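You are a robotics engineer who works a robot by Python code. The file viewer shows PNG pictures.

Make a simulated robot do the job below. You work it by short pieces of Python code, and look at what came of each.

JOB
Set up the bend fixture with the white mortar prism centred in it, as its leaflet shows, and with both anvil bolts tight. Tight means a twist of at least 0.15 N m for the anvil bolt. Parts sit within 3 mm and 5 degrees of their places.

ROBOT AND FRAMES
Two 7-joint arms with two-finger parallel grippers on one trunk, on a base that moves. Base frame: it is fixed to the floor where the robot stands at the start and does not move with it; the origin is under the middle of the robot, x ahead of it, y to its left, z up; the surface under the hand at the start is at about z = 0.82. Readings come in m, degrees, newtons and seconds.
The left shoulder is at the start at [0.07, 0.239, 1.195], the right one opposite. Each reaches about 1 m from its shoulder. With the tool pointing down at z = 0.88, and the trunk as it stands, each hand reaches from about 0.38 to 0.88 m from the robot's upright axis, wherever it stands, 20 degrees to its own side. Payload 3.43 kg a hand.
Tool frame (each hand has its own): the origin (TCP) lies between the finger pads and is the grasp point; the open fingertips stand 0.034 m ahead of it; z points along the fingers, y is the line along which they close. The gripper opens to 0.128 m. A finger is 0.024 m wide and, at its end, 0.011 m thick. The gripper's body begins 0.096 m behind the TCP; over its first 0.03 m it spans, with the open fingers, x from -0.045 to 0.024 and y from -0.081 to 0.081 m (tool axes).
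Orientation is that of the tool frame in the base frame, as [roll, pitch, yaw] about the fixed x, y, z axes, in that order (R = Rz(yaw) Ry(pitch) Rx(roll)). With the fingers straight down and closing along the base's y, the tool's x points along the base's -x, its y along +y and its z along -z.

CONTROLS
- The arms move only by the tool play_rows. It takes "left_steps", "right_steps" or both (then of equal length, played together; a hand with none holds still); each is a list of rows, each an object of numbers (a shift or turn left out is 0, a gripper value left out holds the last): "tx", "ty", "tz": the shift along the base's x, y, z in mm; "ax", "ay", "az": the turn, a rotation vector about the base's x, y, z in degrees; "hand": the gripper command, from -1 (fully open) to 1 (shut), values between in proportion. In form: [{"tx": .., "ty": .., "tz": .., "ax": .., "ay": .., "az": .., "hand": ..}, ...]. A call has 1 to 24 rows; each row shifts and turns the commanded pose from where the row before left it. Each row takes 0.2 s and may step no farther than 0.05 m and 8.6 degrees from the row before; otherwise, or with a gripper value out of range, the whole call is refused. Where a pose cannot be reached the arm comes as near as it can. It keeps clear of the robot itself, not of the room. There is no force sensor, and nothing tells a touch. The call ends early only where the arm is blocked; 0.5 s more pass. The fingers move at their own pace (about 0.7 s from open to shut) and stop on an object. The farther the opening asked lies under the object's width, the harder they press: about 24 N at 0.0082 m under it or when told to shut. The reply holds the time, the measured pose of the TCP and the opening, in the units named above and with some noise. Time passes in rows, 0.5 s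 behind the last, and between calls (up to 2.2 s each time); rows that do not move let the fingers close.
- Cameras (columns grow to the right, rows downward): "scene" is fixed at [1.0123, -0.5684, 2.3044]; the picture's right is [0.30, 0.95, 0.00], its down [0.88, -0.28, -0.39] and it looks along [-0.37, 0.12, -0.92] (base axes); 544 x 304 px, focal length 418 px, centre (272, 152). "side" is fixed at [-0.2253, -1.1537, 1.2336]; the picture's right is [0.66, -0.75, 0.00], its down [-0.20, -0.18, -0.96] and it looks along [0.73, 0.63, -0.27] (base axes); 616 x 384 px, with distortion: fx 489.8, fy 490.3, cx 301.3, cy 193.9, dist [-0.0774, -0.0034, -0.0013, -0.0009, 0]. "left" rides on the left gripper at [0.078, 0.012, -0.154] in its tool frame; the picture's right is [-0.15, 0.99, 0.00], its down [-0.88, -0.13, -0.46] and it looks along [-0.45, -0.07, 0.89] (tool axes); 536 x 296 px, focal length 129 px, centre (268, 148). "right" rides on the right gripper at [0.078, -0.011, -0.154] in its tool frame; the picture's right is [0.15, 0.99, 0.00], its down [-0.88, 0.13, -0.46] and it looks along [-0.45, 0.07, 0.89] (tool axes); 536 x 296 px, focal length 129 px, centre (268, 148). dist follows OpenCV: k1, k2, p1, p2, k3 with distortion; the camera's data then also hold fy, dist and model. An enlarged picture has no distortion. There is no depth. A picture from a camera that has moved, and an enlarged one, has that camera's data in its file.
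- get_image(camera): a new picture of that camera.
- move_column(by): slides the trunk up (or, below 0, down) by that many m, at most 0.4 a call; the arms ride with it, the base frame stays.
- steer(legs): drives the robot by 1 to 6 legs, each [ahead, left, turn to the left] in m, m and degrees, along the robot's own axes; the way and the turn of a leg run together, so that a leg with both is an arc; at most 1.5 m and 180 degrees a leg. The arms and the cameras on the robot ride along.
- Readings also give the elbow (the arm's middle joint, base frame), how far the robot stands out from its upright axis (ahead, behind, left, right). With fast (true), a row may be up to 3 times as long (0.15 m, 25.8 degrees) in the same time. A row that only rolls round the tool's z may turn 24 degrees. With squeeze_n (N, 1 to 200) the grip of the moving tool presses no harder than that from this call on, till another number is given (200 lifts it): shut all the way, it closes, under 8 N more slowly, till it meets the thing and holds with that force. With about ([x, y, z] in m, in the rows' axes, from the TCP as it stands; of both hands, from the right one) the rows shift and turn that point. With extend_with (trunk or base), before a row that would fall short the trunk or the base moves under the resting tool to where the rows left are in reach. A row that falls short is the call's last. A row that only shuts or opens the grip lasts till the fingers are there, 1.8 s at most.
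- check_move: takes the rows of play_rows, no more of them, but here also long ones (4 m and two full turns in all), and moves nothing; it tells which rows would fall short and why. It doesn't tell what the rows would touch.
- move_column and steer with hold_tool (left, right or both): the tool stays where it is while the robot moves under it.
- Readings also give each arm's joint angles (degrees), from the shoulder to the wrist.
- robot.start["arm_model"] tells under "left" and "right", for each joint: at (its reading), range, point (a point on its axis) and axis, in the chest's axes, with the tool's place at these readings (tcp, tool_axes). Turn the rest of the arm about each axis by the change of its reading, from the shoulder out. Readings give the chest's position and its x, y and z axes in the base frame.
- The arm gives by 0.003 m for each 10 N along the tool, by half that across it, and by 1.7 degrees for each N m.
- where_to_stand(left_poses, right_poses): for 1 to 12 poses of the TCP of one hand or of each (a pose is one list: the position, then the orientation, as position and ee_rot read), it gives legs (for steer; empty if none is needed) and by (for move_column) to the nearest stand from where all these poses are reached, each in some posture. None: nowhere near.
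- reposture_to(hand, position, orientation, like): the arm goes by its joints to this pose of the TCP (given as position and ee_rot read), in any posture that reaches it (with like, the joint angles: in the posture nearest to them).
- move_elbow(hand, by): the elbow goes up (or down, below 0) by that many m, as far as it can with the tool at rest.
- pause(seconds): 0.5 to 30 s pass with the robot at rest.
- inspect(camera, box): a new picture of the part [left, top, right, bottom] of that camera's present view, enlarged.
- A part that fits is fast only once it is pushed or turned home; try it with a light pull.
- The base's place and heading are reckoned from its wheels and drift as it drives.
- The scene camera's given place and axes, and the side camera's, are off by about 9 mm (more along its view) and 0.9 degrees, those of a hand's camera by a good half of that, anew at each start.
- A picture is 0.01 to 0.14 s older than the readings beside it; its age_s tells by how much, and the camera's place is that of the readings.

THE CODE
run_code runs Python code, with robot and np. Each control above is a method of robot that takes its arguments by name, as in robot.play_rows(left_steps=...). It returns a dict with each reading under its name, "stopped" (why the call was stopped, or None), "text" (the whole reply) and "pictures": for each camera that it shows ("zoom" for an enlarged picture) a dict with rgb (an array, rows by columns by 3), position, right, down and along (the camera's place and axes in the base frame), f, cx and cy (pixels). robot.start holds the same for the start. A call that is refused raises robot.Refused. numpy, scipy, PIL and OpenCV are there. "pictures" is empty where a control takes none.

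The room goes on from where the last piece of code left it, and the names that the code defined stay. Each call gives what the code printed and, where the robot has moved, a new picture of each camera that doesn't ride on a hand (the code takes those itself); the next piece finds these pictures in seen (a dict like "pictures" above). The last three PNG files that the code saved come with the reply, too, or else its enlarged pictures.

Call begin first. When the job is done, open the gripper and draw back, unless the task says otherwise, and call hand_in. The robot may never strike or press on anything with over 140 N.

Request:
begin()

```text
The code runs in /workdir/runs/start0.
t: 0.0
left_position: [0.5221, -0.0181, 1.107]
left_ee_rot: [179.9, -0.1, -180.0]
left_opening: 0.1281
left_joint angles: [96.6, 13.5, -74.8, 102.1, -80.0, 104.8, -89.2]
left_elbow: [0.4926, 0.3102, 1.2513]
right_position: [0.4338, -0.4178, 1.0895]
right_ee_rot: [179.8, -0.1, 180.0]
right_opening: 0.1279
right_joint angles: [-13.5, 123.3, 14.3, 124.4, 116.6, -71.1, 38.2]
right_elbow: [0.1585, -0.5955, 1.4231]
trunk travel left (down, up): [-0.675, 0.265]
robot x, y, heading: [-0.0042, -0.0026, -0.2]
stands out: [0.586, 0.299, 0.373, 0.684]
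chest position: [0.0049, -0.0013, 1.1942]
chest axes: [[1.0, 0.0, -0.0035], [0.0, 1.0, 0.0016], [0.0035, -0.0016, 1.0]]
at 0 s; pictures: scene, side
```

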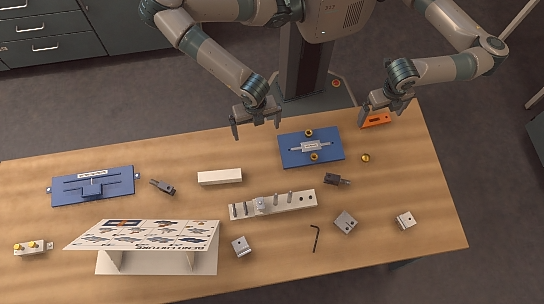

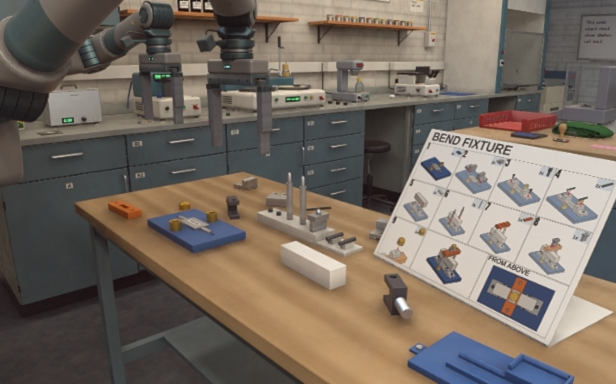

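```python
from PIL import Image
import os
print(os.getcwd())
print(robot.start.keys())
def sv(p,name):
    Image.fromarray(p['rgb']).save(name)
r=robot.inspect(camera='side',box=[370,120,616,340])
print(r['text']); 
z=r['pictures']['zoom']; print(z['rgb'].shape, {k:v for k,v in z.items() if k!='rgb'})
sv(z,'a.png')
print(robot.start['arm_model'])
```

```text
/workdir/runs/start0
dict_keys(['stopped', 'text', 't', 'left_position', 'left_ee_rot', 'left_opening', 'left_joint angles', 'left_elbow', 'right_position', 'right_ee_rot', 'right_opening', 'right_joint angles', 'right_elbow', 'trunk travel left (down, up)', 'robot x, y, heading', 'stands out', 'chest position', 'chest axes', 'pictures', 'arm_model'])
1.68 times; it has an f, cx and cy of its own
(385, 616, 3) {'position': array([-0.2253, -1.1537,  1.2336]), 'right': array([ 0.6568, -0.7541,  0.    ]), 'down': array([-0.2041, -0.1778, -0.9627]), 'along': array([ 0.7259,  0.6323, -0.2707]), 'f': 820.5, 'cx': 56.3, 'cy': 128.0, 'age_s': 0.121}
{'left': {'at': [96.62, 13.5, -74.79, 102.15, -80.02, 104.84, -89.2], 'range': [[-66.0, 170.0], [-23.0, 147.0], [-147.0, 147.0], [2.0, 144.0], [-164.0, 164.0], [-115.0, 115.0], [-172.0, 172.0]], 'point': [[0.0658, 0.1652, 0.0003], [0.0658, 0.2413, 0.0002], [0.1899, 0.2714, 0.015], [0.4857, 0.3108, 0.059], [0.5162, 0.2078, 0.0924], [0.5128, -0.0133, 0.1515], [0.5131, -0.0134, 0.0965]], 'axis': [[0.0, -1.0, 0.0016], [-0.1188, 0.0016, 0.9929], [-0.9655, -0.2336, -0.1151], [0.1755, -0.2567, -0.9504], [0.015, 0.966, -0.2581], [0.9999, -0.0139, 0.0059], [-0.0059, 0.0021, 1.0]], 'slides': [False, False, False, False, False, False, False], 'tcp': [0.5142, -0.0138, -0.0845], 'tool_axes': [[-1.0, 0.0, -0.0059], [0.0, 1.0, -0.0021], [0.0059, -0.0021, -1.0]]}, 'right': {'at': [-13.51, 123.26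, 14.3, 124.45, 116.59, -71.07, 38.16], 'range': [[-66.0, 170.0], [-23.0, 147.0], [-147.0, 147.0], [2.0, 144.0], [-164.0, 164.0], [-115.0, 115.0], [-172.0, 172.0]], 'point': [[0.0658, -0.1614, 0.0009], [0.0658, -0.2375, 0.001], [0.082, -0.3449, 0.0697], [0.1522, -0.591, 0.2294], [0.2542, -0.5481, 0.2088], [0.4248, -0.4144, 0.1353], [0.4251, -0.4145, 0.0803]], 'axis': [[0.0, -1.0, 0.0016], [-0.9731, 0.0004, 0.2302], [0.1262, -0.8354, 0.535], [-0.0537, 0.5327, 0.8446], [0.7454, 0.5841, -0.3211], [0.6182, -0.786, 0.0051], [0.0059, -0.0018, -1.0]], 'slides': [False, False, False, False, False, False, False], 'tcp': [0.4262, -0.4148, -0.1007], 'tool_axes': [[-1.0, -0.0005, -0.0059], [-0.0005, 1.0, -0.0018], [0.0059, -0.0018, -1.0]]}}
at 0 s; pictures: a.png
```

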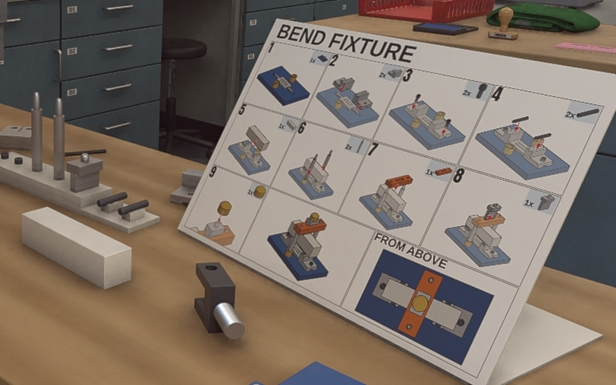

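```python
def zoom(cam,box,name=None):
    r=robot.inspect(camera=cam,box=box)
    z=r['pictures']['zoom']
    if name: sv(z,name)
    return z
zoom('side',[415,145,515,205],'a.png')
zoom('side',[490,160,600,230],'b.png')
zoom('side',[390,180,490,245],'c.png')
```

```text
at 0 s; pictures: a.png, b.png, c.png
```

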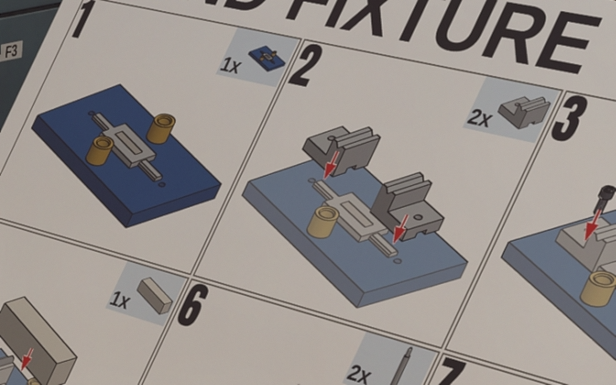

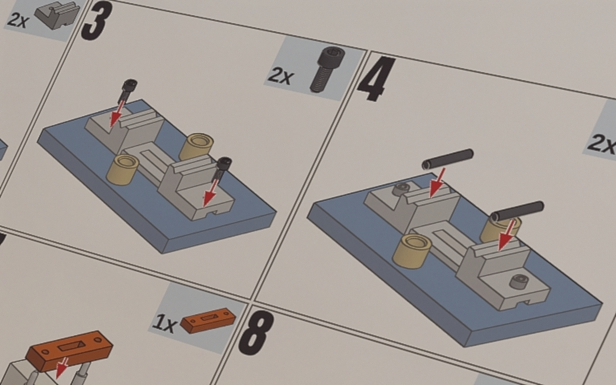

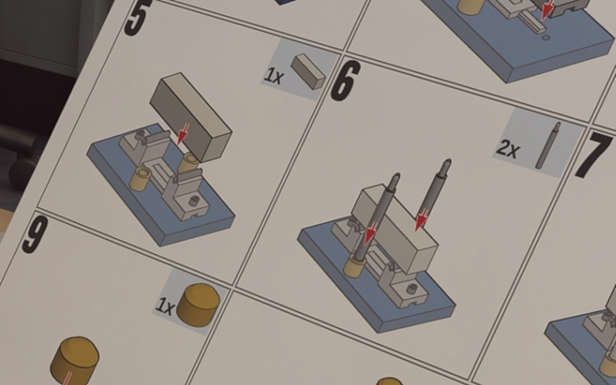

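```python
zoom('side',[470,200,580,270],'a.png')
zoom('side',[375,215,485,290],'b.png')
zoom('side',[460,250,575,335],'c.png')
```

```text
at 0 s; pictures: a.png, b.png, c.png
```

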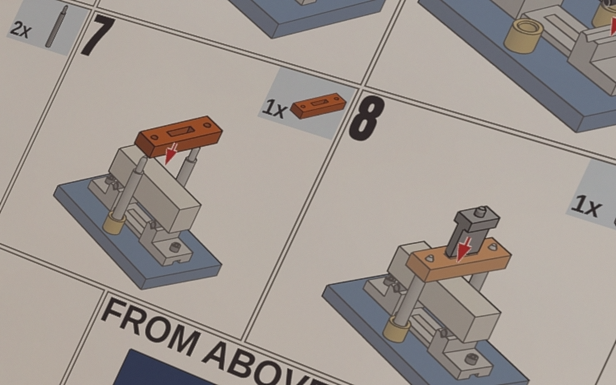

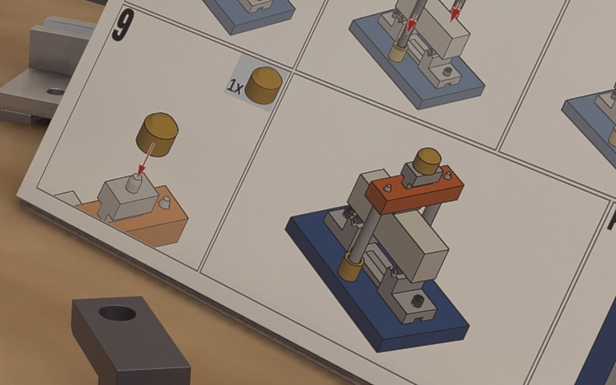

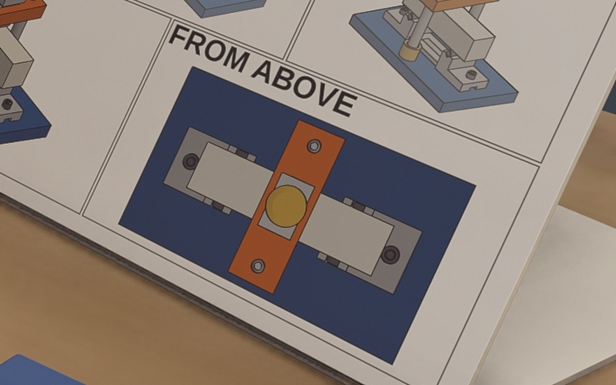

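```python
zoom('scene',[265,100,405,190],'a.png')
zoom('scene',[210,170,340,245],'b.png')
zoom('scene',[300,190,430,265],'c.png')
```

```text
at 0 s; pictures: a.png, b.png, c.png
```

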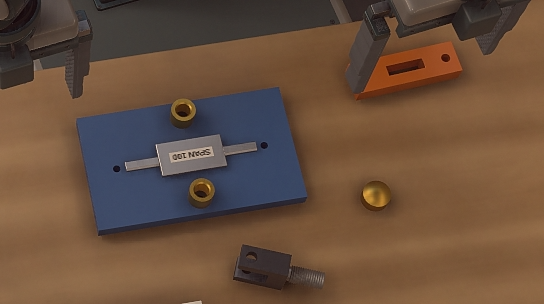

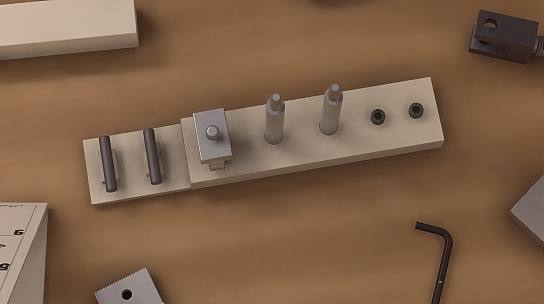

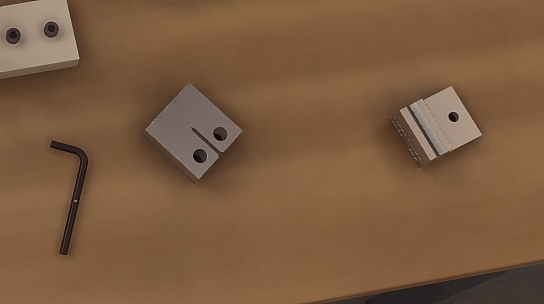

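```python
zoom('scene',[0,150,200,270],'a.png')
zoom('side',[240,160,390,265],'b.png')
zoom('side',[95,165,265,265],'c.png')
```

```text
at 0 s; pictures: a.png, b.png, c.png
```

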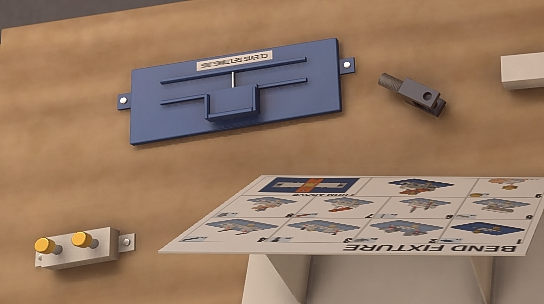

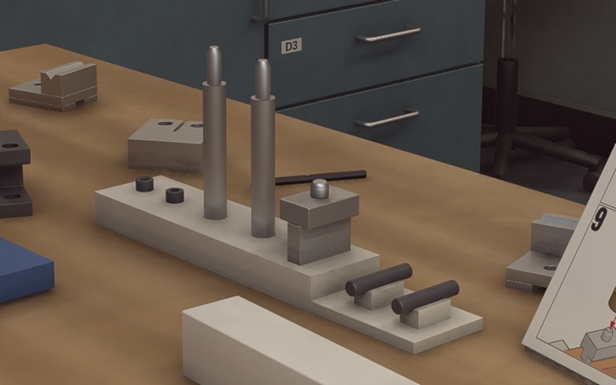

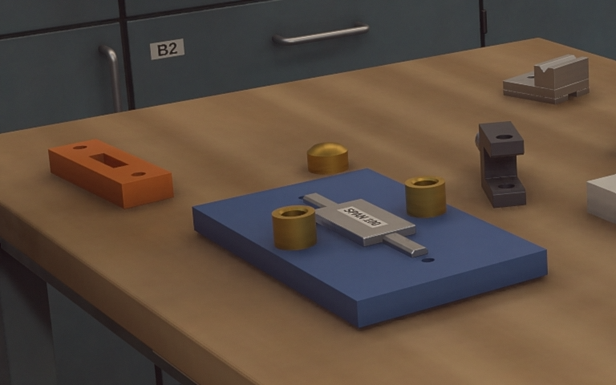

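```python
import cv2, json, pickle
from scipy.spatial.transform import Rotation as Rot
np.set_printoptions(precision=4,suppress=True,linewidth=150)
def ray(p,u,v):
    d=np.array(p['along'])+np.array(p['right'])*(u-p['cx'])/p['f']+np.array(p['down'])*(v-p['cy'])/p.get('fy',p['f'])
    return np.array(p['position']),d/np.linalg.norm(d)
def onz(p,u,v,z):
    o,d=ray(p,u,v); return o+d*(z-o[2])/d[2]
def proj(p,X):
    X=np.array(X)-np.array(p['position'])
    zc=X@np.array(p['along'])
    return np.stack([p['cx']+p['f']*(X@np.array(p['right']))/zc,p['cy']+p.get('fy',p['f'])*(X@np.array(p['down']))/zc],-1)
S=robot.start['pictures']['scene']
print({k:v for k,v in S.items() if k!='rgb'})
for n,(u,v,z) in dict(base=(311,146,.84),anvilA=(406,220,.84),anvilB=(241,247,.84),bolt1=(309,196,.85),bolt2=(300,198,.85),post1=(289,200,.85),post2=(275,203,.85),plunger=(260,202,.88),roll1=(246,208,.84),roll2=(235,210,.84),prism=(220,176,.85),bridge=(376,119,.83),cap=(365,157,.83),key=(317,238,.82),tabA=(417,98,.82),tabB=(469,247,.82),tabC=(0,162,.82),leafTL=(102,219,1.0)).items():
    print(n,onz(S,u,v,z))
for c in ['left','right']:
    r=robot.get_image(camera=c); p=r['pictures'][c]; sv(p,c+'.png'); print({k:v for k,v in p.items() if k!='rgb'})
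print(r.keys(), r['text'])
```

```text
{'position': array([ 1.0123, -0.5684,  2.3044]), 'right': array([0.3039, 0.9527, 0.    ]), 'down': array([ 0.8776, -0.2799, -0.3892]), 'along': array([-0.3708,  0.1183, -0.9212]), 'f': 417.6, 'cx': 272.0, 'cy': 152.0, 'age_s': 0.11}
base [ 0.4445 -0.2305  0.84  ]
anvilA [ 0.8184 -0.0056  0.84  ]
anvilB [ 0.7314 -0.5917  0.84  ]
bolt1 [ 0.6323 -0.3066  0.85  ]
bolt2 [ 0.6295 -0.3401  0.85  ]
post1 [ 0.6245 -0.3803  0.85  ]
post2 [ 0.6198 -0.4318  0.85  ]
plunger [ 0.6084 -0.4839  0.88  ]
roll1 [ 0.603  -0.5361  0.84  ]
roll2 [ 0.5981 -0.5759  0.84  ]
prism [ 0.4602 -0.5937  0.85  ]
bridge [0.4088 0.057  0.83  ]
cap [ 0.5463 -0.0475  0.83  ]
key [ 0.7791 -0.3263  0.82  ]
tabA [0.3667 0.2588 0.82  ]
tabB [0.9714 0.1726 0.82  ]
tabC [ 0.1385 -1.3803  0.82  ]
leafTL [ 0.5432 -0.9854  1.    ]
{'position': array([ 0.4434, -0.0057,  1.259 ]), 'right': array([0.1462, 0.9892, 0.0002]), 'down': array([ 0.8808, -0.1303,  0.4551]), 'along': array([ 0.4502, -0.0664, -0.8904]), 'f': 129.3, 'cx': 268.0, 'cy': 148.0, 'age_s': 0.05}
{'position': array([ 0.3557, -0.4289,  1.2433]), 'right': array([-0.1465,  0.9893,  0.002 ]), 'down': array([0.8808, 0.1295, 0.4554]), 'along': array([ 0.4502,  0.0685, -0.8903]), 'f': 129.3, 'cx': 268.0, 'cy': 148.0, 'age_s': 0.032}
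dict_keys(['stopped', 'text', 'taken', 'pictures']) taken
at 0 s; pictures: left.png, right.png
```

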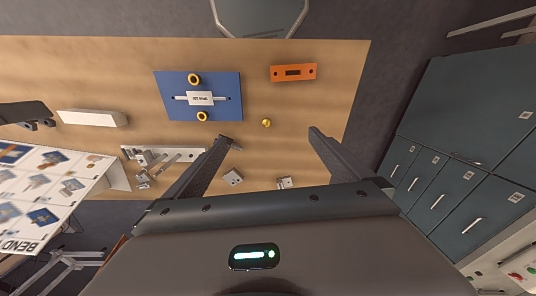

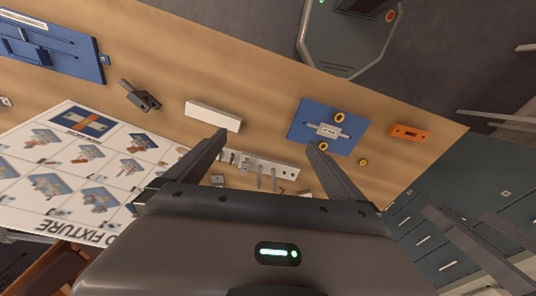

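```python
import time
def Rm(rpy): return Rot.from_euler('xyz',rpy,degrees=True).as_matrix()
def rpy(R): return Rot.from_matrix(R).as_euler('xyz',degrees=True)
def Rz(a): return Rot.from_euler('z',a,degrees=True).as_matrix()
def Rv(v): return Rot.from_rotvec(v,degrees=True).as_matrix()
RD=np.diag([-1.,1,-1])
def down(yaw): return Rz(yaw)@RD
rs=[robot.pause(seconds=0.5) for i in range(8)]
for h in ['left','right']:
    P=np.array([r[h+'_position'] for r in rs]); E=np.array([r[h+'_ee_rot'] for r in rs])
    print(P,E,[r[h+'_opening'] for r in rs],[r[h+'_joint angles'] for r in rs][:3])
print(rs[-1]['text'])
for nm,l,rr in [('A',[[0.82,0,0.85]+list(rpy(down(0)))],None),('B',None,[[0.73,-0.59,0.85]+list(rpy(down(0)))])]:
    try:
        r=robot.where_to_stand(left_poses=[[float(x) for x in l[0]]]) if l else robot.where_to_stand(right_poses=[[float(x) for x in rr[0]]])
        print(nm,r)
    except Exception as e: print(e)
```

```text
[[ 0.5236 -0.0168  1.1064]
 [ 0.5235 -0.0169  1.1066]
 [ 0.5235 -0.0168  1.1066]
 [ 0.5235 -0.0168  1.1066]
 [ 0.5235 -0.0168  1.1066]
 [ 0.5235 -0.0168  1.1066]
 [ 0.5235 -0.0168  1.1066]
 [ 0.5235 -0.0168  1.1066]] [[ 179.9   -0.2 -180. ]
 [ 179.9   -0.1 -180. ]
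 [ 179.9   -0.1 -180. ]
 [ 179.9   -0.1 -180. ]
 [ 179.9   -0.1 -180. ]
 [ 179.9   -0.1 -180. ]
 [ 179.9   -0.1 -180. ]
 [ 179.9   -0.1 -180. ]] [0.1281, 0.1281, 0.1281, 0.1281, 0.1281, 0.1281, 0.1281, 0.1281] [[96.6, 13.5, -74.8, 102.0, -80.0, 104.9, -89.3], [96.6, 13.5, -74.8, 102.0, -80.0, 104.9, -89.3], [96.6, 13.5, -74.8, 102.0, -80.0, 104.9, -89.3]]
[[ 0.435  -0.4188  1.0889]
 [ 0.4349 -0.4188  1.0889]
 [ 0.4349 -0.4188  1.0889]
 [ 0.4349 -0.4188  1.0889]
 [ 0.4349 -0.4188  1.0889]
 [ 0.4349 -0.4188  1.0889]
 [ 0.4349 -0.4188  1.0889]
 [ 0.4349 -0.4188  1.0889]] [[179.8  -0.1 180. ]
 [179.8  -0.1 180. ]
 [179.8  -0.1 180. ]
 [179.8  -0.1 180. ]
 [179.8  -0.1 180. ]
 [179.8  -0.1 180. ]
 [179.8  -0.1 180. ]
 [179.8  -0.1 180. ]] [0.1279, 0.1279, 0.1279, 0.1279, 0.1279, 0.1279, 0.1279, 0.1279] [[-13.7, 123.3, 14.4, 124.3, 116.7, -71.0, 38.1], [-13.7, 123.3, 14.4, 124.3, 116.7, -71.0, 38.1], [-13.7, 123.3, 14.4, 124.3, 116.7, -71.0, 38.1]]
t: 4.1
left_position: [0.5235, -0.0168, 1.1066]
left_ee_rot: [179.9, -0.1, -180.0]
left_opening: 0.1281
left_joint angles: [96.6, 13.5, -74.8, 102.0, -80.0, 104.9, -89.3]
left_elbow: [0.4926, 0.3102, 1.2513]
right_position: [0.4349, -0.4188, 1.0889]
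right_ee_rot: [179.8, -0.1, 180.0]
right_opening: 0.1279
right_joint angles: [-13.7, 123.3, 14.4, 124.3, 116.7, -71.0, 38.1]
right_elbow: [0.157, -0.5941, 1.4218]
trunk travel left (down, up): [-0.675, 0.265]
robot x, y, heading: [-0.0042, -0.0026, -0.2]
stands out: [0.586, 0.299, 0.372, 0.684]
chest position: [0.0049, -0.0013, 1.1942]
chest axes: [[1.0, 0.0, -0.0035], [0.0, 1.0, 0.0016], [0.0035, -0.0016, 1.0]]
A {'stopped': None, 'text': 'legs: [[0.15, -0.15, 0.0]]\nby: 0.0', 'legs': [[0.15, -0.15, 0.0]], 'by': 0.0, 'pictures': {}}
B {'stopped': None, 'text': 'legs: [[0.15, -0.075, 0.0]]\nby: 0.0', 'legs': [[0.15, -0.075, 0.0]], 'by': 0.0, 'pictures': {}}
at 4 s; pictures: scene, side
```

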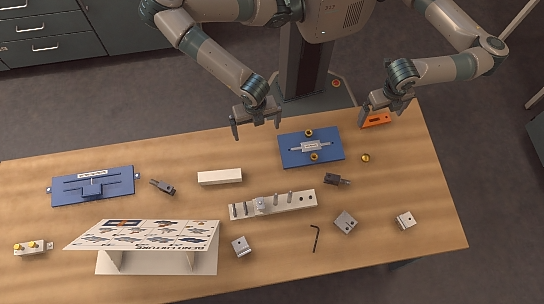

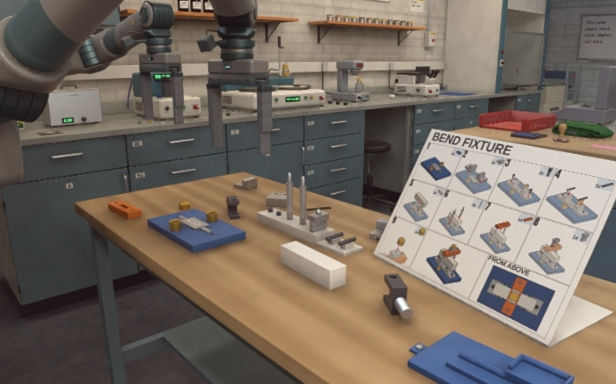

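```python
last=rs[-1]
def pose(h,r=None):
    r=r or last
    return np.array(r[h+'_position']),Rm(r[h+'_ee_rot'])
def row(dp,rv,hand=None):
    d=dict(tx=float(dp[0]*1000),ty=float(dp[1]*1000),tz=float(dp[2]*1000),ax=float(rv[0]),ay=float(rv[1]),az=float(rv[2]))
    if hand is not None: d['hand']=float(hand)
    return d
def chk(h,targets):
    p,R=pose(h); rows=[]
    for P,Q in targets:
        rows.append(row(np.array(P)-p,Rot.from_matrix(Q@R.T).as_rotvec(degrees=True))); p,R=np.array(P),Q
    return robot.check_move(**{h+'_steps':rows})['text']
print(chk('left',[([0.82,0,0.95],down(0)),([0.82,0,0.85],down(0))]))
print(chk('right',[([0.73,-0.59,0.95],down(0)),([0.73,-0.59,0.85],down(0))]))
print(chk('right',[([0.78,-0.33,0.95],down(0)),([0.78,-0.33,0.85],down(0))]))
print(chk('left',[([0.45,-0.2,0.95],down(0)),([0.45,-0.2,0.86],down(0))]))
print(chk('right',[([0.45,-0.2,0.95],down(0)),([0.45,-0.2,0.86],down(0))]))
print(chk('left',[([0.41,0.06,0.95],down(0)),([0.41,0.06,0.84],down(0))]))
```

```text
left hand would fall short: row 1, 2 (row 1: the arm is stretched; short by 0.022 m and 0.0 degrees; no clear posture reaches the last pose from here; it does with the base 0.1 m ahead and 0.0 to the left; it does with the tool turned by [0.0, -30.0, 0.0] degrees about the base axes; with extend_with the robot looks for a place from which the rows are in reach)
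right hand would fall short: row 1, 2 (row 1: joint 1, 2 at its end (1 is at the shoulder); short by 0.017 m and 0.0 degrees; another posture of the arm reaches the last pose; with extend_with the robot looks for a place from which the rows are in reach)
right hand would fall short: row 1, 2 (row 1: joint 1, 2 at its end (1 is at the shoulder); short by 0.067 m and 0.0 degrees; another posture of the arm reaches the last pose; with extend_with the robot looks for a place from which the rows are in reach)
every row is in reach
right hand would fall short: row 2 (row 2: joint 1, 2 at its end (1 is at the shoulder); short by 0.006 m and 0.0 degrees; another posture of the arm reaches the last pose; with extend_with the robot looks for a place from which the rows are in reach)
every row is in reach
at 4 s; pictures: scene, side
```

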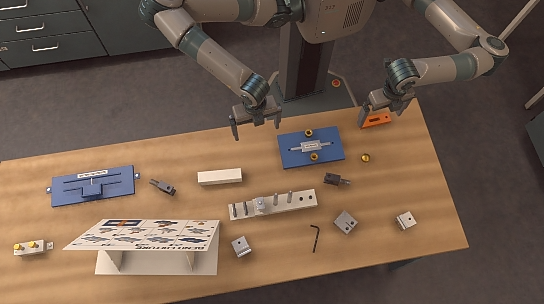

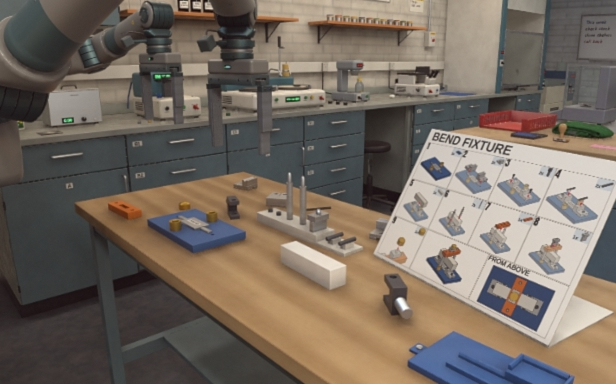

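```python
from scipy.optimize import least_squares
AM=robot.start['arm_model']
def fk(h,q,r=None,full=False):
    r=r or last
    m=AM[h]; R=np.eye(3); t=np.zeros(3); pts=[]
    for i in range(7):
        a=np.array(m['axis'][i]); a=a/np.linalg.norm(a); p=np.array(m['point'][i])
        pts.append(R@p+t)
        Ri=Rv(a*(q[i]-m['at'][i])); t=R@(p-Ri@p)+t; R=R@Ri
    P=R@np.array(m['tcp'])+t; Q=R@np.array(m['tool_axes']).T
    C=np.array(r['chest axes']).T; c=np.array(r['chest position'])
    if full: return C@P+c,C@Q,np.array([C@x+c for x in pts])
    return C@P+c,C@Q
for h in ['left','right']:
    P,Q=fk(h,last[h+'_joint angles']); print(P,rpy(Q),last[h+'_position'])
def ik(h,P,Q,q0,r=None,w=1e-3):
    rg=np.array(AM[h]['range']); q0=np.clip(np.array(q0,float),rg[:,0]+1,rg[:,1]-1)
    def f(q):
        p,R=fk(h,q,r)
        return np.r_[(p-P)*1000,Rot.from_matrix(R@Q.T).as_rotvec(degrees=True)*3,w*(q-q0)]
    s=least_squares(f,q0,bounds=(rg[:,0],rg[:,1]))
    return s.x,np.linalg.norm(s.fun[:6])
q0=[60,40,60,100,60,80,0]
import itertools
rng=np.random.default_rng(0)
rg=np.array(AM['right']['range'])
for k in range(25):
    q,e=ik('right',np.array([0.40,-0.28,0.88]),down(10),rng.uniform(rg[:,0],rg[:,1]))
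    if e<0.5: print(np.round(q),fk('right',q,full=True)[2][3], np.round(np.minimum(q-rg[:,0],rg[:,1]-q).min()))
zoom('left',[150,0,400,110],'a.png');zoom('right',[270,0,500,130],'b.png')
```

```text
[ 0.5194 -0.0147  1.1078] [ 179.9843    0.0584 -179.9613] [0.5235, -0.0168, 1.1066]
[ 0.4316 -0.4156  1.0912] [179.9049   0.1017 179.9888] [0.4349, -0.4188, 1.0889]
[  37.   51.  -40.  139. -108.  115. -120.] [ 0.2633 -0.5592  0.9828] 0.0
[  61.   60.  -70.  139. -104.   96. -115.] [ 0.2836 -0.5962  1.0872] 5.0
[ 112.   54. -135.  139. -102.   63. -107.] [ 0.332  -0.5699  1.2764] 5.0
[  52.   58.  -60.  139.   75. -102.   64.] [ 0.2769 -0.5891  1.0554] 5.0
[  37.   51.  -40.  139.   72. -115.   60.] [ 0.2633 -0.5592  0.9828] 0.0
[-51. 147.  16. 139.  75. -34.  82.] [ 0.3743 -0.4645  1.3982] 0.0
[  37.   51.  -40.  139.   72. -115.   60.] [ 0.2633 -0.5592  0.9828] 0.0
[  37.   51.  -40.  139.   72. -115.   60.] [ 0.2633 -0.5592  0.9828] 0.0
[  37.   51.  -40.  139.   72. -115.   60.] [ 0.2633 -0.5592  0.9828] 0.0
[  37.   51.  -40.  139.   72. -115.   60.] [ 0.2633 -0.5592  0.9828] 0.0
at 4 s; pictures: a.png, b.png
```

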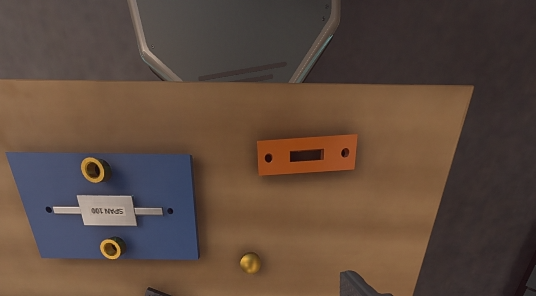

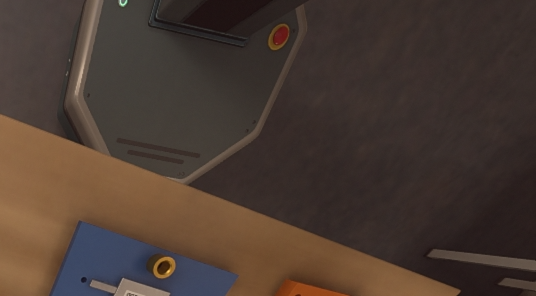

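```python
last=robot.steer(legs=[[0.02,-0.24,0]]); print(last['text'])
for k in range(12):
    q,e=ik('right',np.array([0.47,-0.50,1.10]),down(0),rng.uniform(rg[:,0],rg[:,1]))
    if e<0.5: print(np.round(q),fk('right',q,full=True)[2][3], np.round(np.minimum(q-rg[:,0],rg[:,1]-q).min()))
```

```text
t: 6.7
left_position: [0.5433, -0.2583, 1.1057]
left_ee_rot: [179.9, -0.1, -180.0]
left_opening: 0.1281
left_joint angles: [96.6, 13.5, -74.8, 102.1, -80.0, 104.9, -89.3]
left_elbow: [0.5107, 0.0648, 1.2504]
right_position: [0.4567, -0.6597, 1.091]
right_ee_rot: [179.8, -0.1, 180.0]
right_opening: 0.1279
right_joint angles: [-13.5, 123.2, 14.3, 124.3, 116.7, -71.1, 38.0]
right_elbow: [0.1788, -0.8359, 1.4225]
trunk travel left (down, up): [-0.675, 0.265]
robot x, y, heading: [0.0211, -0.2419, 0.0]
stands out: [0.586, 0.299, 0.373, 0.684]
chest position: [0.0255, -0.2424, 1.1952]
chest axes: [[1.0, 0.0, -0.0035], [0.0, 1.0, 0.0011], [0.0035, -0.0011, 1.0]]
[-24. 147.  26. 128. 129. -54.  50.] [ 0.2686 -0.7014  1.5184] 0.0
[  98.   54.  -74.  128.  108. -104.   77.] [ 0.365  -0.8077  1.243 ] 11.0
at 7 s; pictures: scene, side
```

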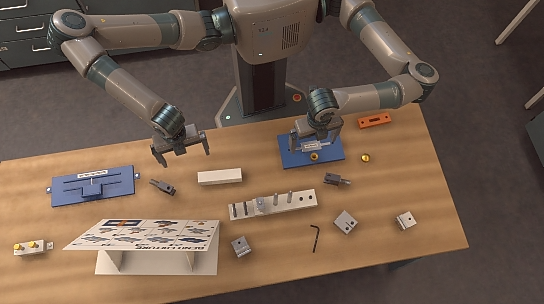

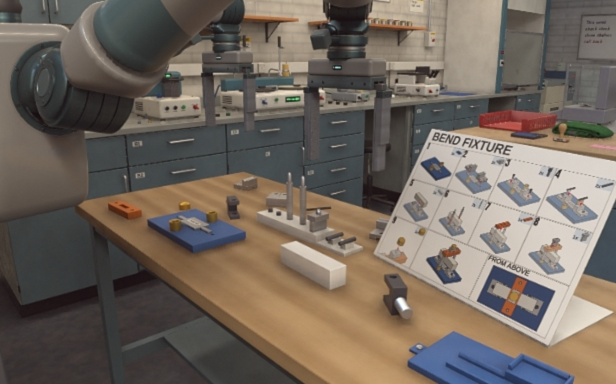

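```python
q,e=ik('right',np.array([0.48,-0.62,1.12]),down(0),[100,55,-85,125,108,-95,77]); print(q,e,fk('right',q,full=True)[2])
last=robot.reposture_to(hand='right',position=[0.48,-0.62,1.12],orientation=[180,0,180],like=[float(x) for x in q]); print(last['text'])
```

```text
[ 105.6161   68.1907  -81.5638  120.5819  107.2208 -106.4475   55.3501] 1.0060749964307172e-05 [[ 0.0913 -0.4038  1.1957]
 [ 0.0913 -0.4799  1.1957]
 [ 0.1374 -0.5992  1.2087]
 [ 0.2723 -0.8656  1.2515]
 [ 0.3552 -0.8006  1.2912]
 [ 0.48   -0.62    1.356 ]
 [ 0.48   -0.62    1.301 ]]
t: 13.7
left_position: [0.5426, -0.26, 1.1061]
left_ee_rot: [179.9, -0.1, -180.0]
left_opening: 0.1281
left_joint angles: [95.6, 13.4, -74.4, 102.5, -80.9, 105.2, -89.0]
left_elbow: [0.5112, 0.0666, 1.2503]
right_position: [0.4804, -0.621, 1.1196]
right_ee_rot: [180.0, -0.3, 179.9]
right_opening: 0.1279
right_joint angles: [100.5, 68.0, -75.5, 121.7, 106.7, -108.3, 56.9]
right_elbow: [0.276, -0.8629, 1.2449]
trunk travel left (down, up): [-0.675, 0.265]
robot x, y, heading: [0.0211, -0.2419, 0.0]
stands out: [0.586, 0.299, 0.372, 0.704]
chest position: [0.0257, -0.243, 1.2017]
chest axes: [[1.0, 0.0, -0.0038], [0.0, 1.0, 0.0016], [0.0038, -0.0016, 1.0]]
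at 14 s; pictures: scene, side
```

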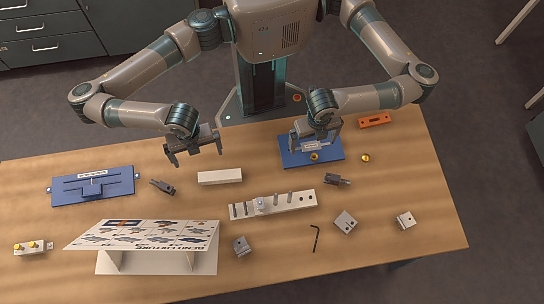

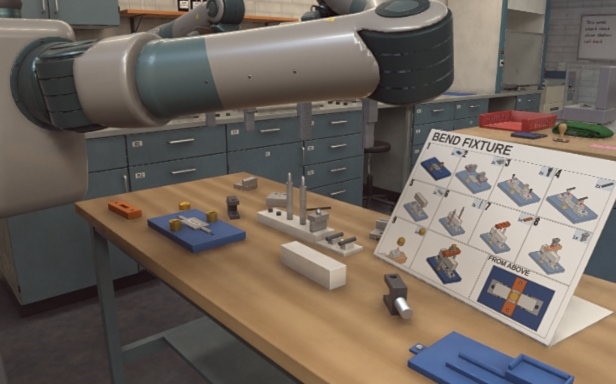

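```python
CMD={h:pose(h) for h in ['left','right']}
def rvd(A,B): return Rot.from_matrix(A@B.T).as_rotvec(degrees=True)
def mkrows(p0,R0,P,Q,step,astep,hand=None):
    dp=np.array(P)-p0; rv=rvd(Q,R0)
    n=max(1,int(np.ceil(max(np.linalg.norm(dp)/step,np.linalg.norm(rv)/astep)-1e-9)))
    return [row(dp/n,rv/n,hand) for i in range(n)]
def play(h,rows,**kw):
    global last
    for i in range(0,len(rows),24):
        part=rows[i:i+24]
        last=robot.play_rows(**{h+'_steps':part},**kw)
        p,R=CMD[h]
        for w in part:
            p=p+np.array([w.get(k,0) for k in('tx','ty','tz')])/1000; R=Rv([w.get(k,0) for k in('ax','ay','az')])@R
        CMD[h]=(p,R)
        if last['stopped']:
            print('STOPPED',last['stopped']); CMD[h]=pose(h); raise RuntimeError('stopped: '+str(last['stopped']))
    return last
def st(h):
    p,R=pose(h); c,Q=CMD[h]
    print(h,'pos',p,'yaw %.1f'%yawof(R),'tilt',np.round(np.degrees(R[:2,2]),2),'err mm',np.round((p-c)*1000,1),'deg',np.round(rvd(R,Q),2),'open',last[h+'_opening'],'q',np.round(last[h+'_joint angles']).astype(int))
def yawof(R): return np.degrees(np.arctan2(-R[1,0],-R[0,0]))
def move(h,P=None,Q=None,hand=None,step=0.035,astep=8,check=True,verbose=True,**kw):
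    p0,R0=CMD[h]
    P=p0 if P is None else np.array(P,float); Q=R0 if Q is None else Q
    if check and (np.linalg.norm(P-p0)>0.03 or np.linalg.norm(rvd(Q,R0))>10):
        t=robot.check_move(**{h+'_steps':[row(P-p0,rvd(Q,R0))]})['text']
        if 'every row is in reach' not in t: raise RuntimeError(t)
    play(h,mkrows(p0,R0,P,Q,step,astep,hand),**kw)
    if verbose: st(h)
def wait(s=0.5):
    global last
    last=robot.pause(seconds=s)
VIEWS={}
def mosaic(h,box,k=6):
    # box in native px; returns a picture dict at k times
    W,H={'left':(536,296),'right':(536,296),'scene':(544,304),'side':(616,384)}[h]
    tw,th=W/k,H/k
    l,t,r_,b=box; l=max(l,0);t=max(t,0);r_=min(r_,W);b=min(b,H)
    nx=max(1,int(np.ceil((r_-l)/(tw-3)))); ny=max(1,int(np.ceil((b-t)/(th-3))))
    tiles=[]
    for j in range(ny):
        for i in range(nx):
            x0=(l+r_-tw)/2 if nx==1 else l+(r_-l-tw)*i/(nx-1); y0=(t+b-th)/2 if ny==1 else t+(b-t-th)*j/(ny-1)
            x0=min(max(x0,0),W-tw); y0=min(max(y0,0),H-th)
            tiles.append(robot.inspect(camera=h,box=[float(x0),float(y0),float(x0+tw),float(y0+th)])['pictures']['zoom'])
    return tiles
move('left',[0.49,-0.23,0.96],down(0))
r=robot.get_image(camera='left'); p=r['pictures']['left']; sv(p,'a.png')
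ts=mosaic('left',[200,60,340,160])
for t in ts: print({k:v for k,v in t.items() if k!='rgb'},t['rgb'].shape)
sv(ts[2],'b.png')
```

```text
left pos [ 0.4898 -0.2273  0.9598] yaw 0.0 tilt [-0.1  0.1] err mm [-0.2  2.7 -0.2] deg [ 0.1  0.1 -0. ] open 0.1281 q [ 90  20 -89 118 -90  91 -81]
{'position': array([ 0.412 , -0.2154,  1.1128]), 'right': array([0.1462, 0.9892, 0.0024]), 'down': array([ 0.8812, -0.1313,  0.4543]), 'along': array([ 0.4498, -0.0643, -0.8908]), 'f': 776.1, 'cx': 408.2, 'cy': 528.2, 'age_s': 0.035} (296, 536, 3)
{'position': array([ 0.412 , -0.2154,  1.1128]), 'right': array([0.1462, 0.9892, 0.0024]), 'down': array([ 0.8812, -0.1313,  0.4543]), 'along': array([ 0.4498, -0.0643, -0.8908]), 'f': 776.1, 'cx': 103.8, 'cy': 528.2, 'age_s': 0.035} (296, 536, 3)
{'position': array([ 0.412 , -0.2154,  1.1128]), 'right': array([0.1462, 0.9892, 0.0024]), 'down': array([ 0.8812, -0.1313,  0.4543]), 'along': array([ 0.4498, -0.0643, -0.8908]), 'f': 774.8, 'cx': 407.9, 'cy': 375.7, 'age_s': 0.035} (296, 536, 3)
{'position': array([ 0.412 , -0.2154,  1.1128]), 'right': array([0.1462, 0.9892, 0.0024]), 'down': array([ 0.8812, -0.1313,  0.4543]), 'along': array([ 0.4498, -0.0643, -0.8908]), 'f': 774.8, 'cx': 104.1, 'cy': 375.7, 'age_s': 0.035} (296, 536, 3)
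{'position': array([ 0.412 , -0.2154,  1.1128]), 'right': array([0.1462, 0.9892, 0.0024]), 'down': array([ 0.8812, -0.1313,  0.4543]), 'along': array([ 0.4498, -0.0643, -0.8908]), 'f': 776.1, 'cx': 408.2, 'cy': 223.9, 'age_s': 0.035} (296, 536, 3)
{'position': array([ 0.412 , -0.2154,  1.1128]), 'right': array([0.1462, 0.9892, 0.0024]), 'down': array([ 0.8812, -0.1313,  0.4543]), 'along': array([ 0.4498, -0.0643, -0.8908]), 'f': 776.1, 'cx': 103.8, 'cy': 223.9, 'age_s': 0.035} (296, 536, 3)
at 16 s; pictures: scene, side, a.png, b.png
```

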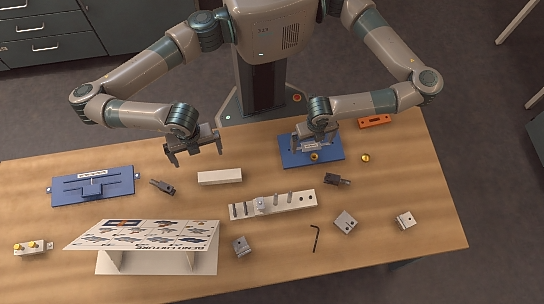

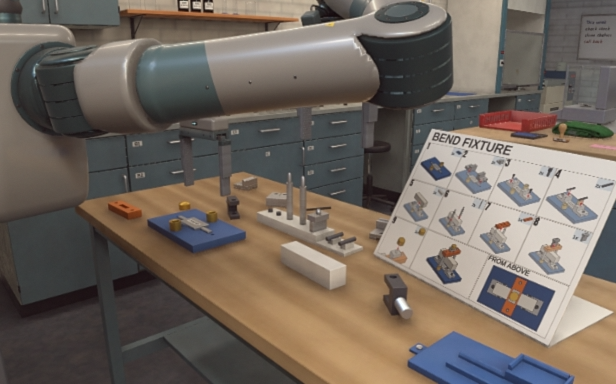

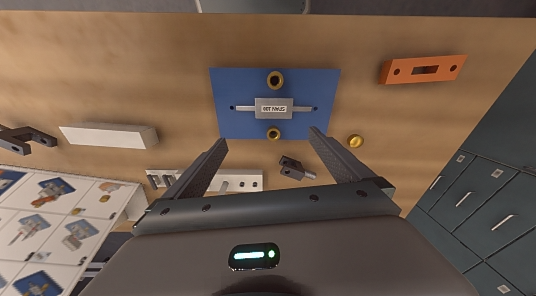

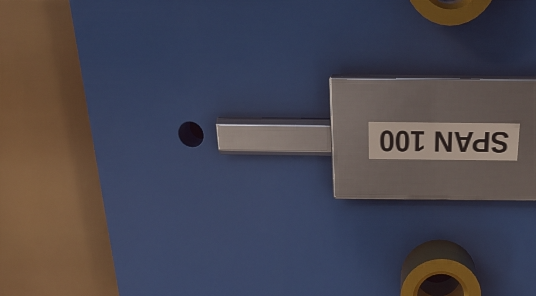

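```python
def compose(tiles,F=None):
    F=F or 776.0
    ex=[(( -t['cx'])/t['f']*F,(-t['cy'])/t['f']*F,(t['rgb'].shape[1]-t['cx'])/t['f']*F,(t['rgb'].shape[0]-t['cy'])/t['f']*F) for t in tiles]
    ex=np.array(ex); x0,y0=np.ceil(ex[:,0].min()),np.ceil(ex[:,1].min()); x1,y1=np.floor(ex[:,2].max()),np.floor(ex[:,3].max())
    W,H=int(x1-x0),int(y1-y0); acc=np.zeros((H,W,3),np.float32); ws=np.zeros((H,W),np.float32)
    for t in tiles:
        s=F/t['f']; M=np.array([[s,0,(0.5-t['cx'])*s-x0-0.5],[0,s,(0.5-t['cy'])*s-y0-0.5]])
        h_,w_=t['rgb'].shape[:2]
        w=np.minimum(np.minimum(np.arange(h_)+.3,h_-.7-np.arange(h_))[:,None],np.minimum(np.arange(w_)+.3,w_-.7-np.arange(w_))[None,:]).astype(np.float32)
        im=cv2.warpAffine(t['rgb'].astype(np.float32),M,(W,H),flags=cv2.INTER_CUBIC,borderMode=cv2.BORDER_REPLICATE); ww=cv2.warpAffine(w,M,(W,H))
        acc+=im*ww[...,None]; ws+=ww
    out={k:tiles[0][k] for k in('position','right','down','along')}
    out.update(rgb=np.clip(acc/np.maximum(ws,1e-6)[...,None],0,255).astype(np.uint8),f=F,cx=-x0-0.5,cy=-y0-0.5)  # pixel-index coordinates
    return out
CAL={h:np.zeros(6) for h in['left','right','scene','side']}
def fix(p,c=None):
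    c=CAL[p['cam']] if c is None else c
    R=np.array([p['raw']['right'],p['raw']['down'],p['raw']['along']]).T
    u,_,vt=np.linalg.svd(R); R=u@vt
    pos=np.array(p['raw']['position'])+R@c[:3]/1000; R=R@Rv(c[3:6])
    q=dict(p); q.update(position=pos,right=R[:,0],down=R[:,1],along=R[:,2]); return q
def snap(h,X=None,rad=0.05,box=None,name=None,k=6):
    p0=robot.get_image(camera=h)['pictures'][h]
    if box is None:
        pts=np.array(X)+np.array([[a,b,c] for a in(-1,1) for b in(-1,1) for c in(-.3,.3)])*rad
        uv=proj(p0,pts); box=[uv[:,0].min(),uv[:,1].min(),uv[:,0].max(),uv[:,1].max()]
    m=compose(mosaic(h,box,k),F=p0['f']*k)
    m['raw']={k_:m[k_] for k_ in('position','right','down','along')}; m['cam']=h
    if h in('left','right'): m['tool']=pose(h); m['open']=last[h+'_opening']
    m=fix(m)
    if name: sv(m,name)
    return m
def sync(h): CMD[h]=pose(h)
def go(h,P=None,Q=None,**kw):
    # free-air move, then correct on the measured pose
    P=CMD[h][0] if P is None else np.array(P,float); Q=CMD[h][1] if Q is None else Q
    v=kw.pop('verbose',True); tol=kw.pop('tol',0.0004)
    move(h,P,Q,verbose=False,**kw)
    for i in range(3):
        p,R=pose(h)
        if np.linalg.norm(p-P)<tol and np.linalg.norm(rvd(Q,R))<0.25: break
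        play(h,[row(P-p,rvd(Q,R))]); CMD[h]=(P,Q)
    if v: st(h)
sync('left')
BASE=np.array([0.445,-0.225,0.84])
t0=time.time()
VL=[]
go('left',[0.47,-0.225,0.93],down(0)); wait(0.5); VL.append(snap('left',BASE,0.085,name='a.png')); print(time.time()-t0,VL[-1]['rgb'].shape)
go('left',[0.46,-0.2,0.94],down(60)); wait(0.5); VL.append(snap('left',BASE,0.085,name='b.png')); print(time.time()-t0,VL[-1]['rgb'].shape)
```

```text
left pos [ 0.4703 -0.2257  0.9299] yaw 0.1 tilt [ 0.1 -0.2] err mm [ 0.3 -0.7 -0.1] deg [-0.2 -0.1  0.1] open 0.1281 q [ 87  20 -91 122 -94  89 -78]
7.89484715461731 (711, 722, 3)
left pos [ 0.46 -0.2   0.94] yaw 59.9 tilt [-0.19 -0.12] err mm [0. 0. 0.] deg [-0.12  0.19 -0.1 ] open 0.1281 q [ 87  23 -89 126 -92  91 -18]
17.66772437095642 (878, 821, 3)
at 23 s; pictures: scene, side, a.png, b.png
```

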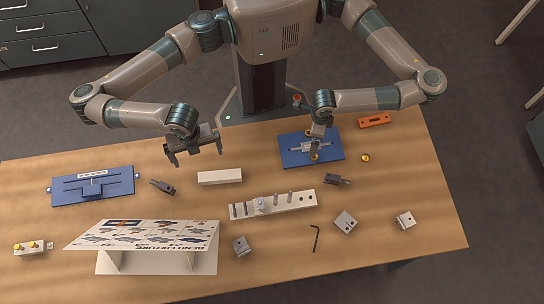

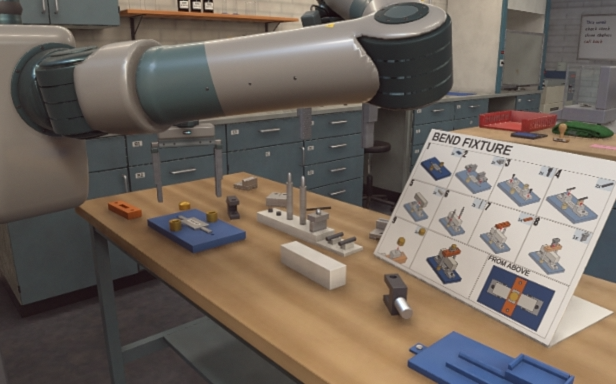

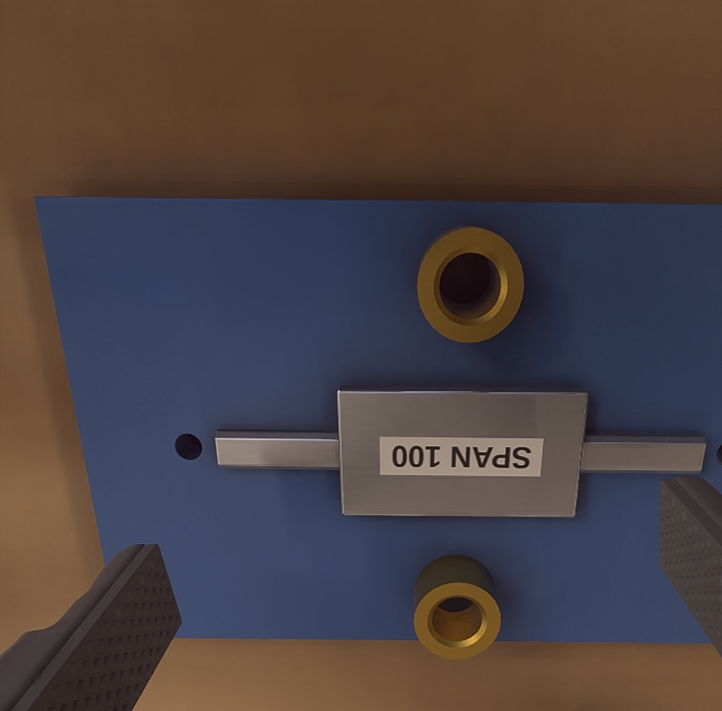

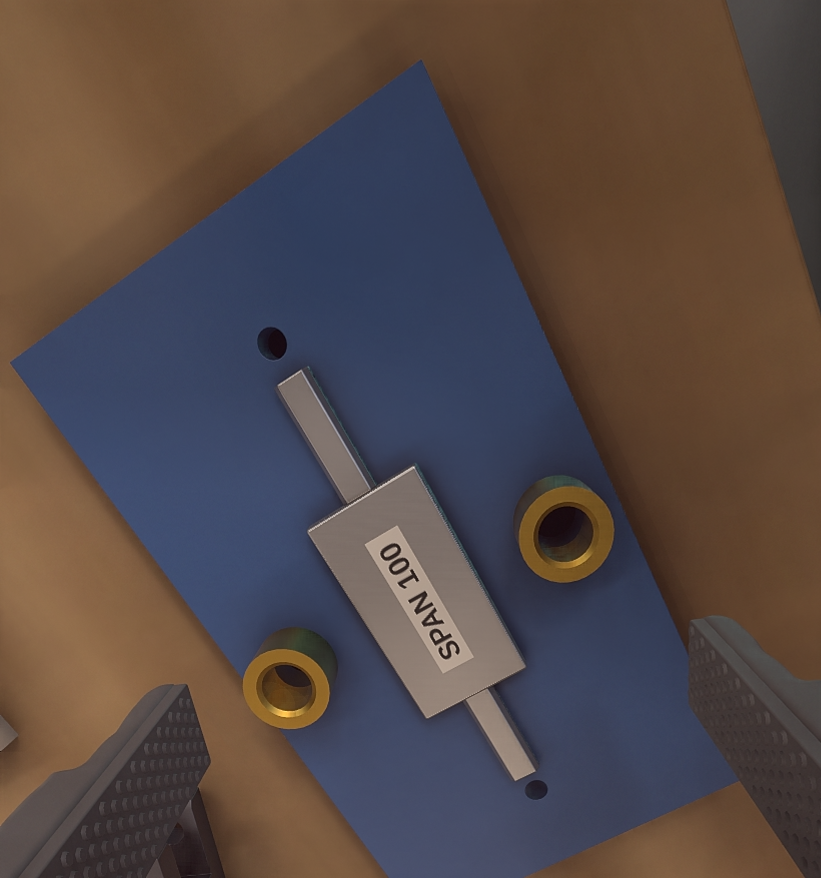

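```python
print(onz(VL[0],462,453,0.845),onz(VL[1],417,592,0.845))
BASE=np.array([0.452,-0.198,0.84])
def viewpose(X,Q,d=0.12,off=0.0):
    # TCP so that X lies d ahead along the tool and off to the camera side
    return X-Q[:,2]*d-Q[:,0]*off
def take(h,lst,X,Q,d,off,rad=0.09):
    go(h,viewpose(X,Q,d,off),Q); wait(0.6); lst.append(snap(h,X,rad))
for Q,d,off in [(down(120),0.11,0.02),(down(175),0.11,0.02),(down(90),0.11,0.02),(down(-8),0.11,0.0),(down(-60),0.11,0.02),(Rv([0,-22,0])@down(0),0.12,0.02),(Rv([0,20,0])@down(0),0.12,0.02),(Rv([-22,0,0])@down(0),0.13,0.02),(Rv([15,0,0])@down(0),0.13,0.02)]:
    try: take('left',VL,BASE,Q,d,off)
    except RuntimeError as e: print(e)
def sheet(ims,name,w=450,cols=4):
    ims=[cv2.resize(i,(w,int(w*i.shape[0]/i.shape[1])),interpolation=cv2.INTER_AREA) for i in ims]
    hh=max(i.shape[0] for i in ims); rows=(len(ims)+cols-1)//cols
    out=np.zeros((rows*hh,cols*w,3),np.uint8)
    for k,i in enumerate(ims): out[k//cols*hh:k//cols*hh+i.shape[0],k%cols*w:k%cols*w+w]=i
    Image.fromarray(out).save(name)
sheet([v['rgb'] for v in VL],'a.png',350)
```

```text
[ 0.4607 -0.2097  0.845 ] [ 0.4595 -0.2106  0.845 ]
left pos [ 0.4421 -0.1814  0.9519] yaw 120.1 tilt [-0.11 -0.41] err mm [ 0.1 -0.7  1.9] deg [-0.41  0.11  0.1 ] open 0.1281 q [ 87  26 -87 130 -91  92  44]
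left pos [ 0.4313 -0.1987  0.9507] yaw 175.0 tilt [ 0.09 -0.11] err mm [-0.8 -2.4  0.7] deg [-0.11 -0.09 -0.  ] open 0.1281 q [ 87  23 -86 131 -91  94 103]
left pos [ 0.4518 -0.1766  0.9509] yaw 90.0 tilt [0.5 0.1] err mm [-0.2  1.4  0.9] deg [ 0.1 -0.5 -0. ] open 0.1281 q [ 87  26 -87 129 -92  93  13]
left pos [ 0.4523 -0.1981  0.9508] yaw -7.8 tilt [-0.43  0.56] err mm [ 0.3 -0.1  0.8] deg [0.56 0.43 0.2 ] open 0.1281 q [ 88  23 -88 127 -90  92 -84]
left pos [ 0.4607 -0.2147  0.9483] yaw -60.1 tilt [0.16 0.32] err mm [-1.3  0.6 -1.7] deg [ 0.32 -0.16 -0.1 ] open 0.1281 q [  88   21  -89  124  -92   92 -136]
left pos [ 0.4251 -0.1979  0.9582] yaw -0.2 tilt [21.46 -0.17] err mm [-0.5  0.1 -0.6] deg [-0.09  0.   -0.24] open 0.1281 q [  92   17  -96  144 -111   99  -54]
left pos [ 0.5124 -0.1981  0.9472] yaw -0.0 tilt [-19.5   0. ] err mm [ 0.6 -0.1  1.3] deg [ 0.  -0.1 -0. ] open 0.1281 q [ 86  22 -89 103 -74  94 -99]
left pos [ 0.472  -0.1492  0.9609] yaw 0.0 tilt [  0.28 -21.46] err mm [-0.   0.1  0.4] deg [-0.  -0.3  0. ] open 0.1281 q [ 82  44 -83 132 -92  73 -93]
left pos [ 0.4732 -0.2309  0.9627] yaw 0.2 tilt [-0.15 14.93] err mm [ 1.2  0.7 -2.9] deg [0.1 0.1 0.2] open 0.1281 q [ 94  10 -95 114 -85 100 -76]
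at 65 s; pictures: scene, side, a.png
```

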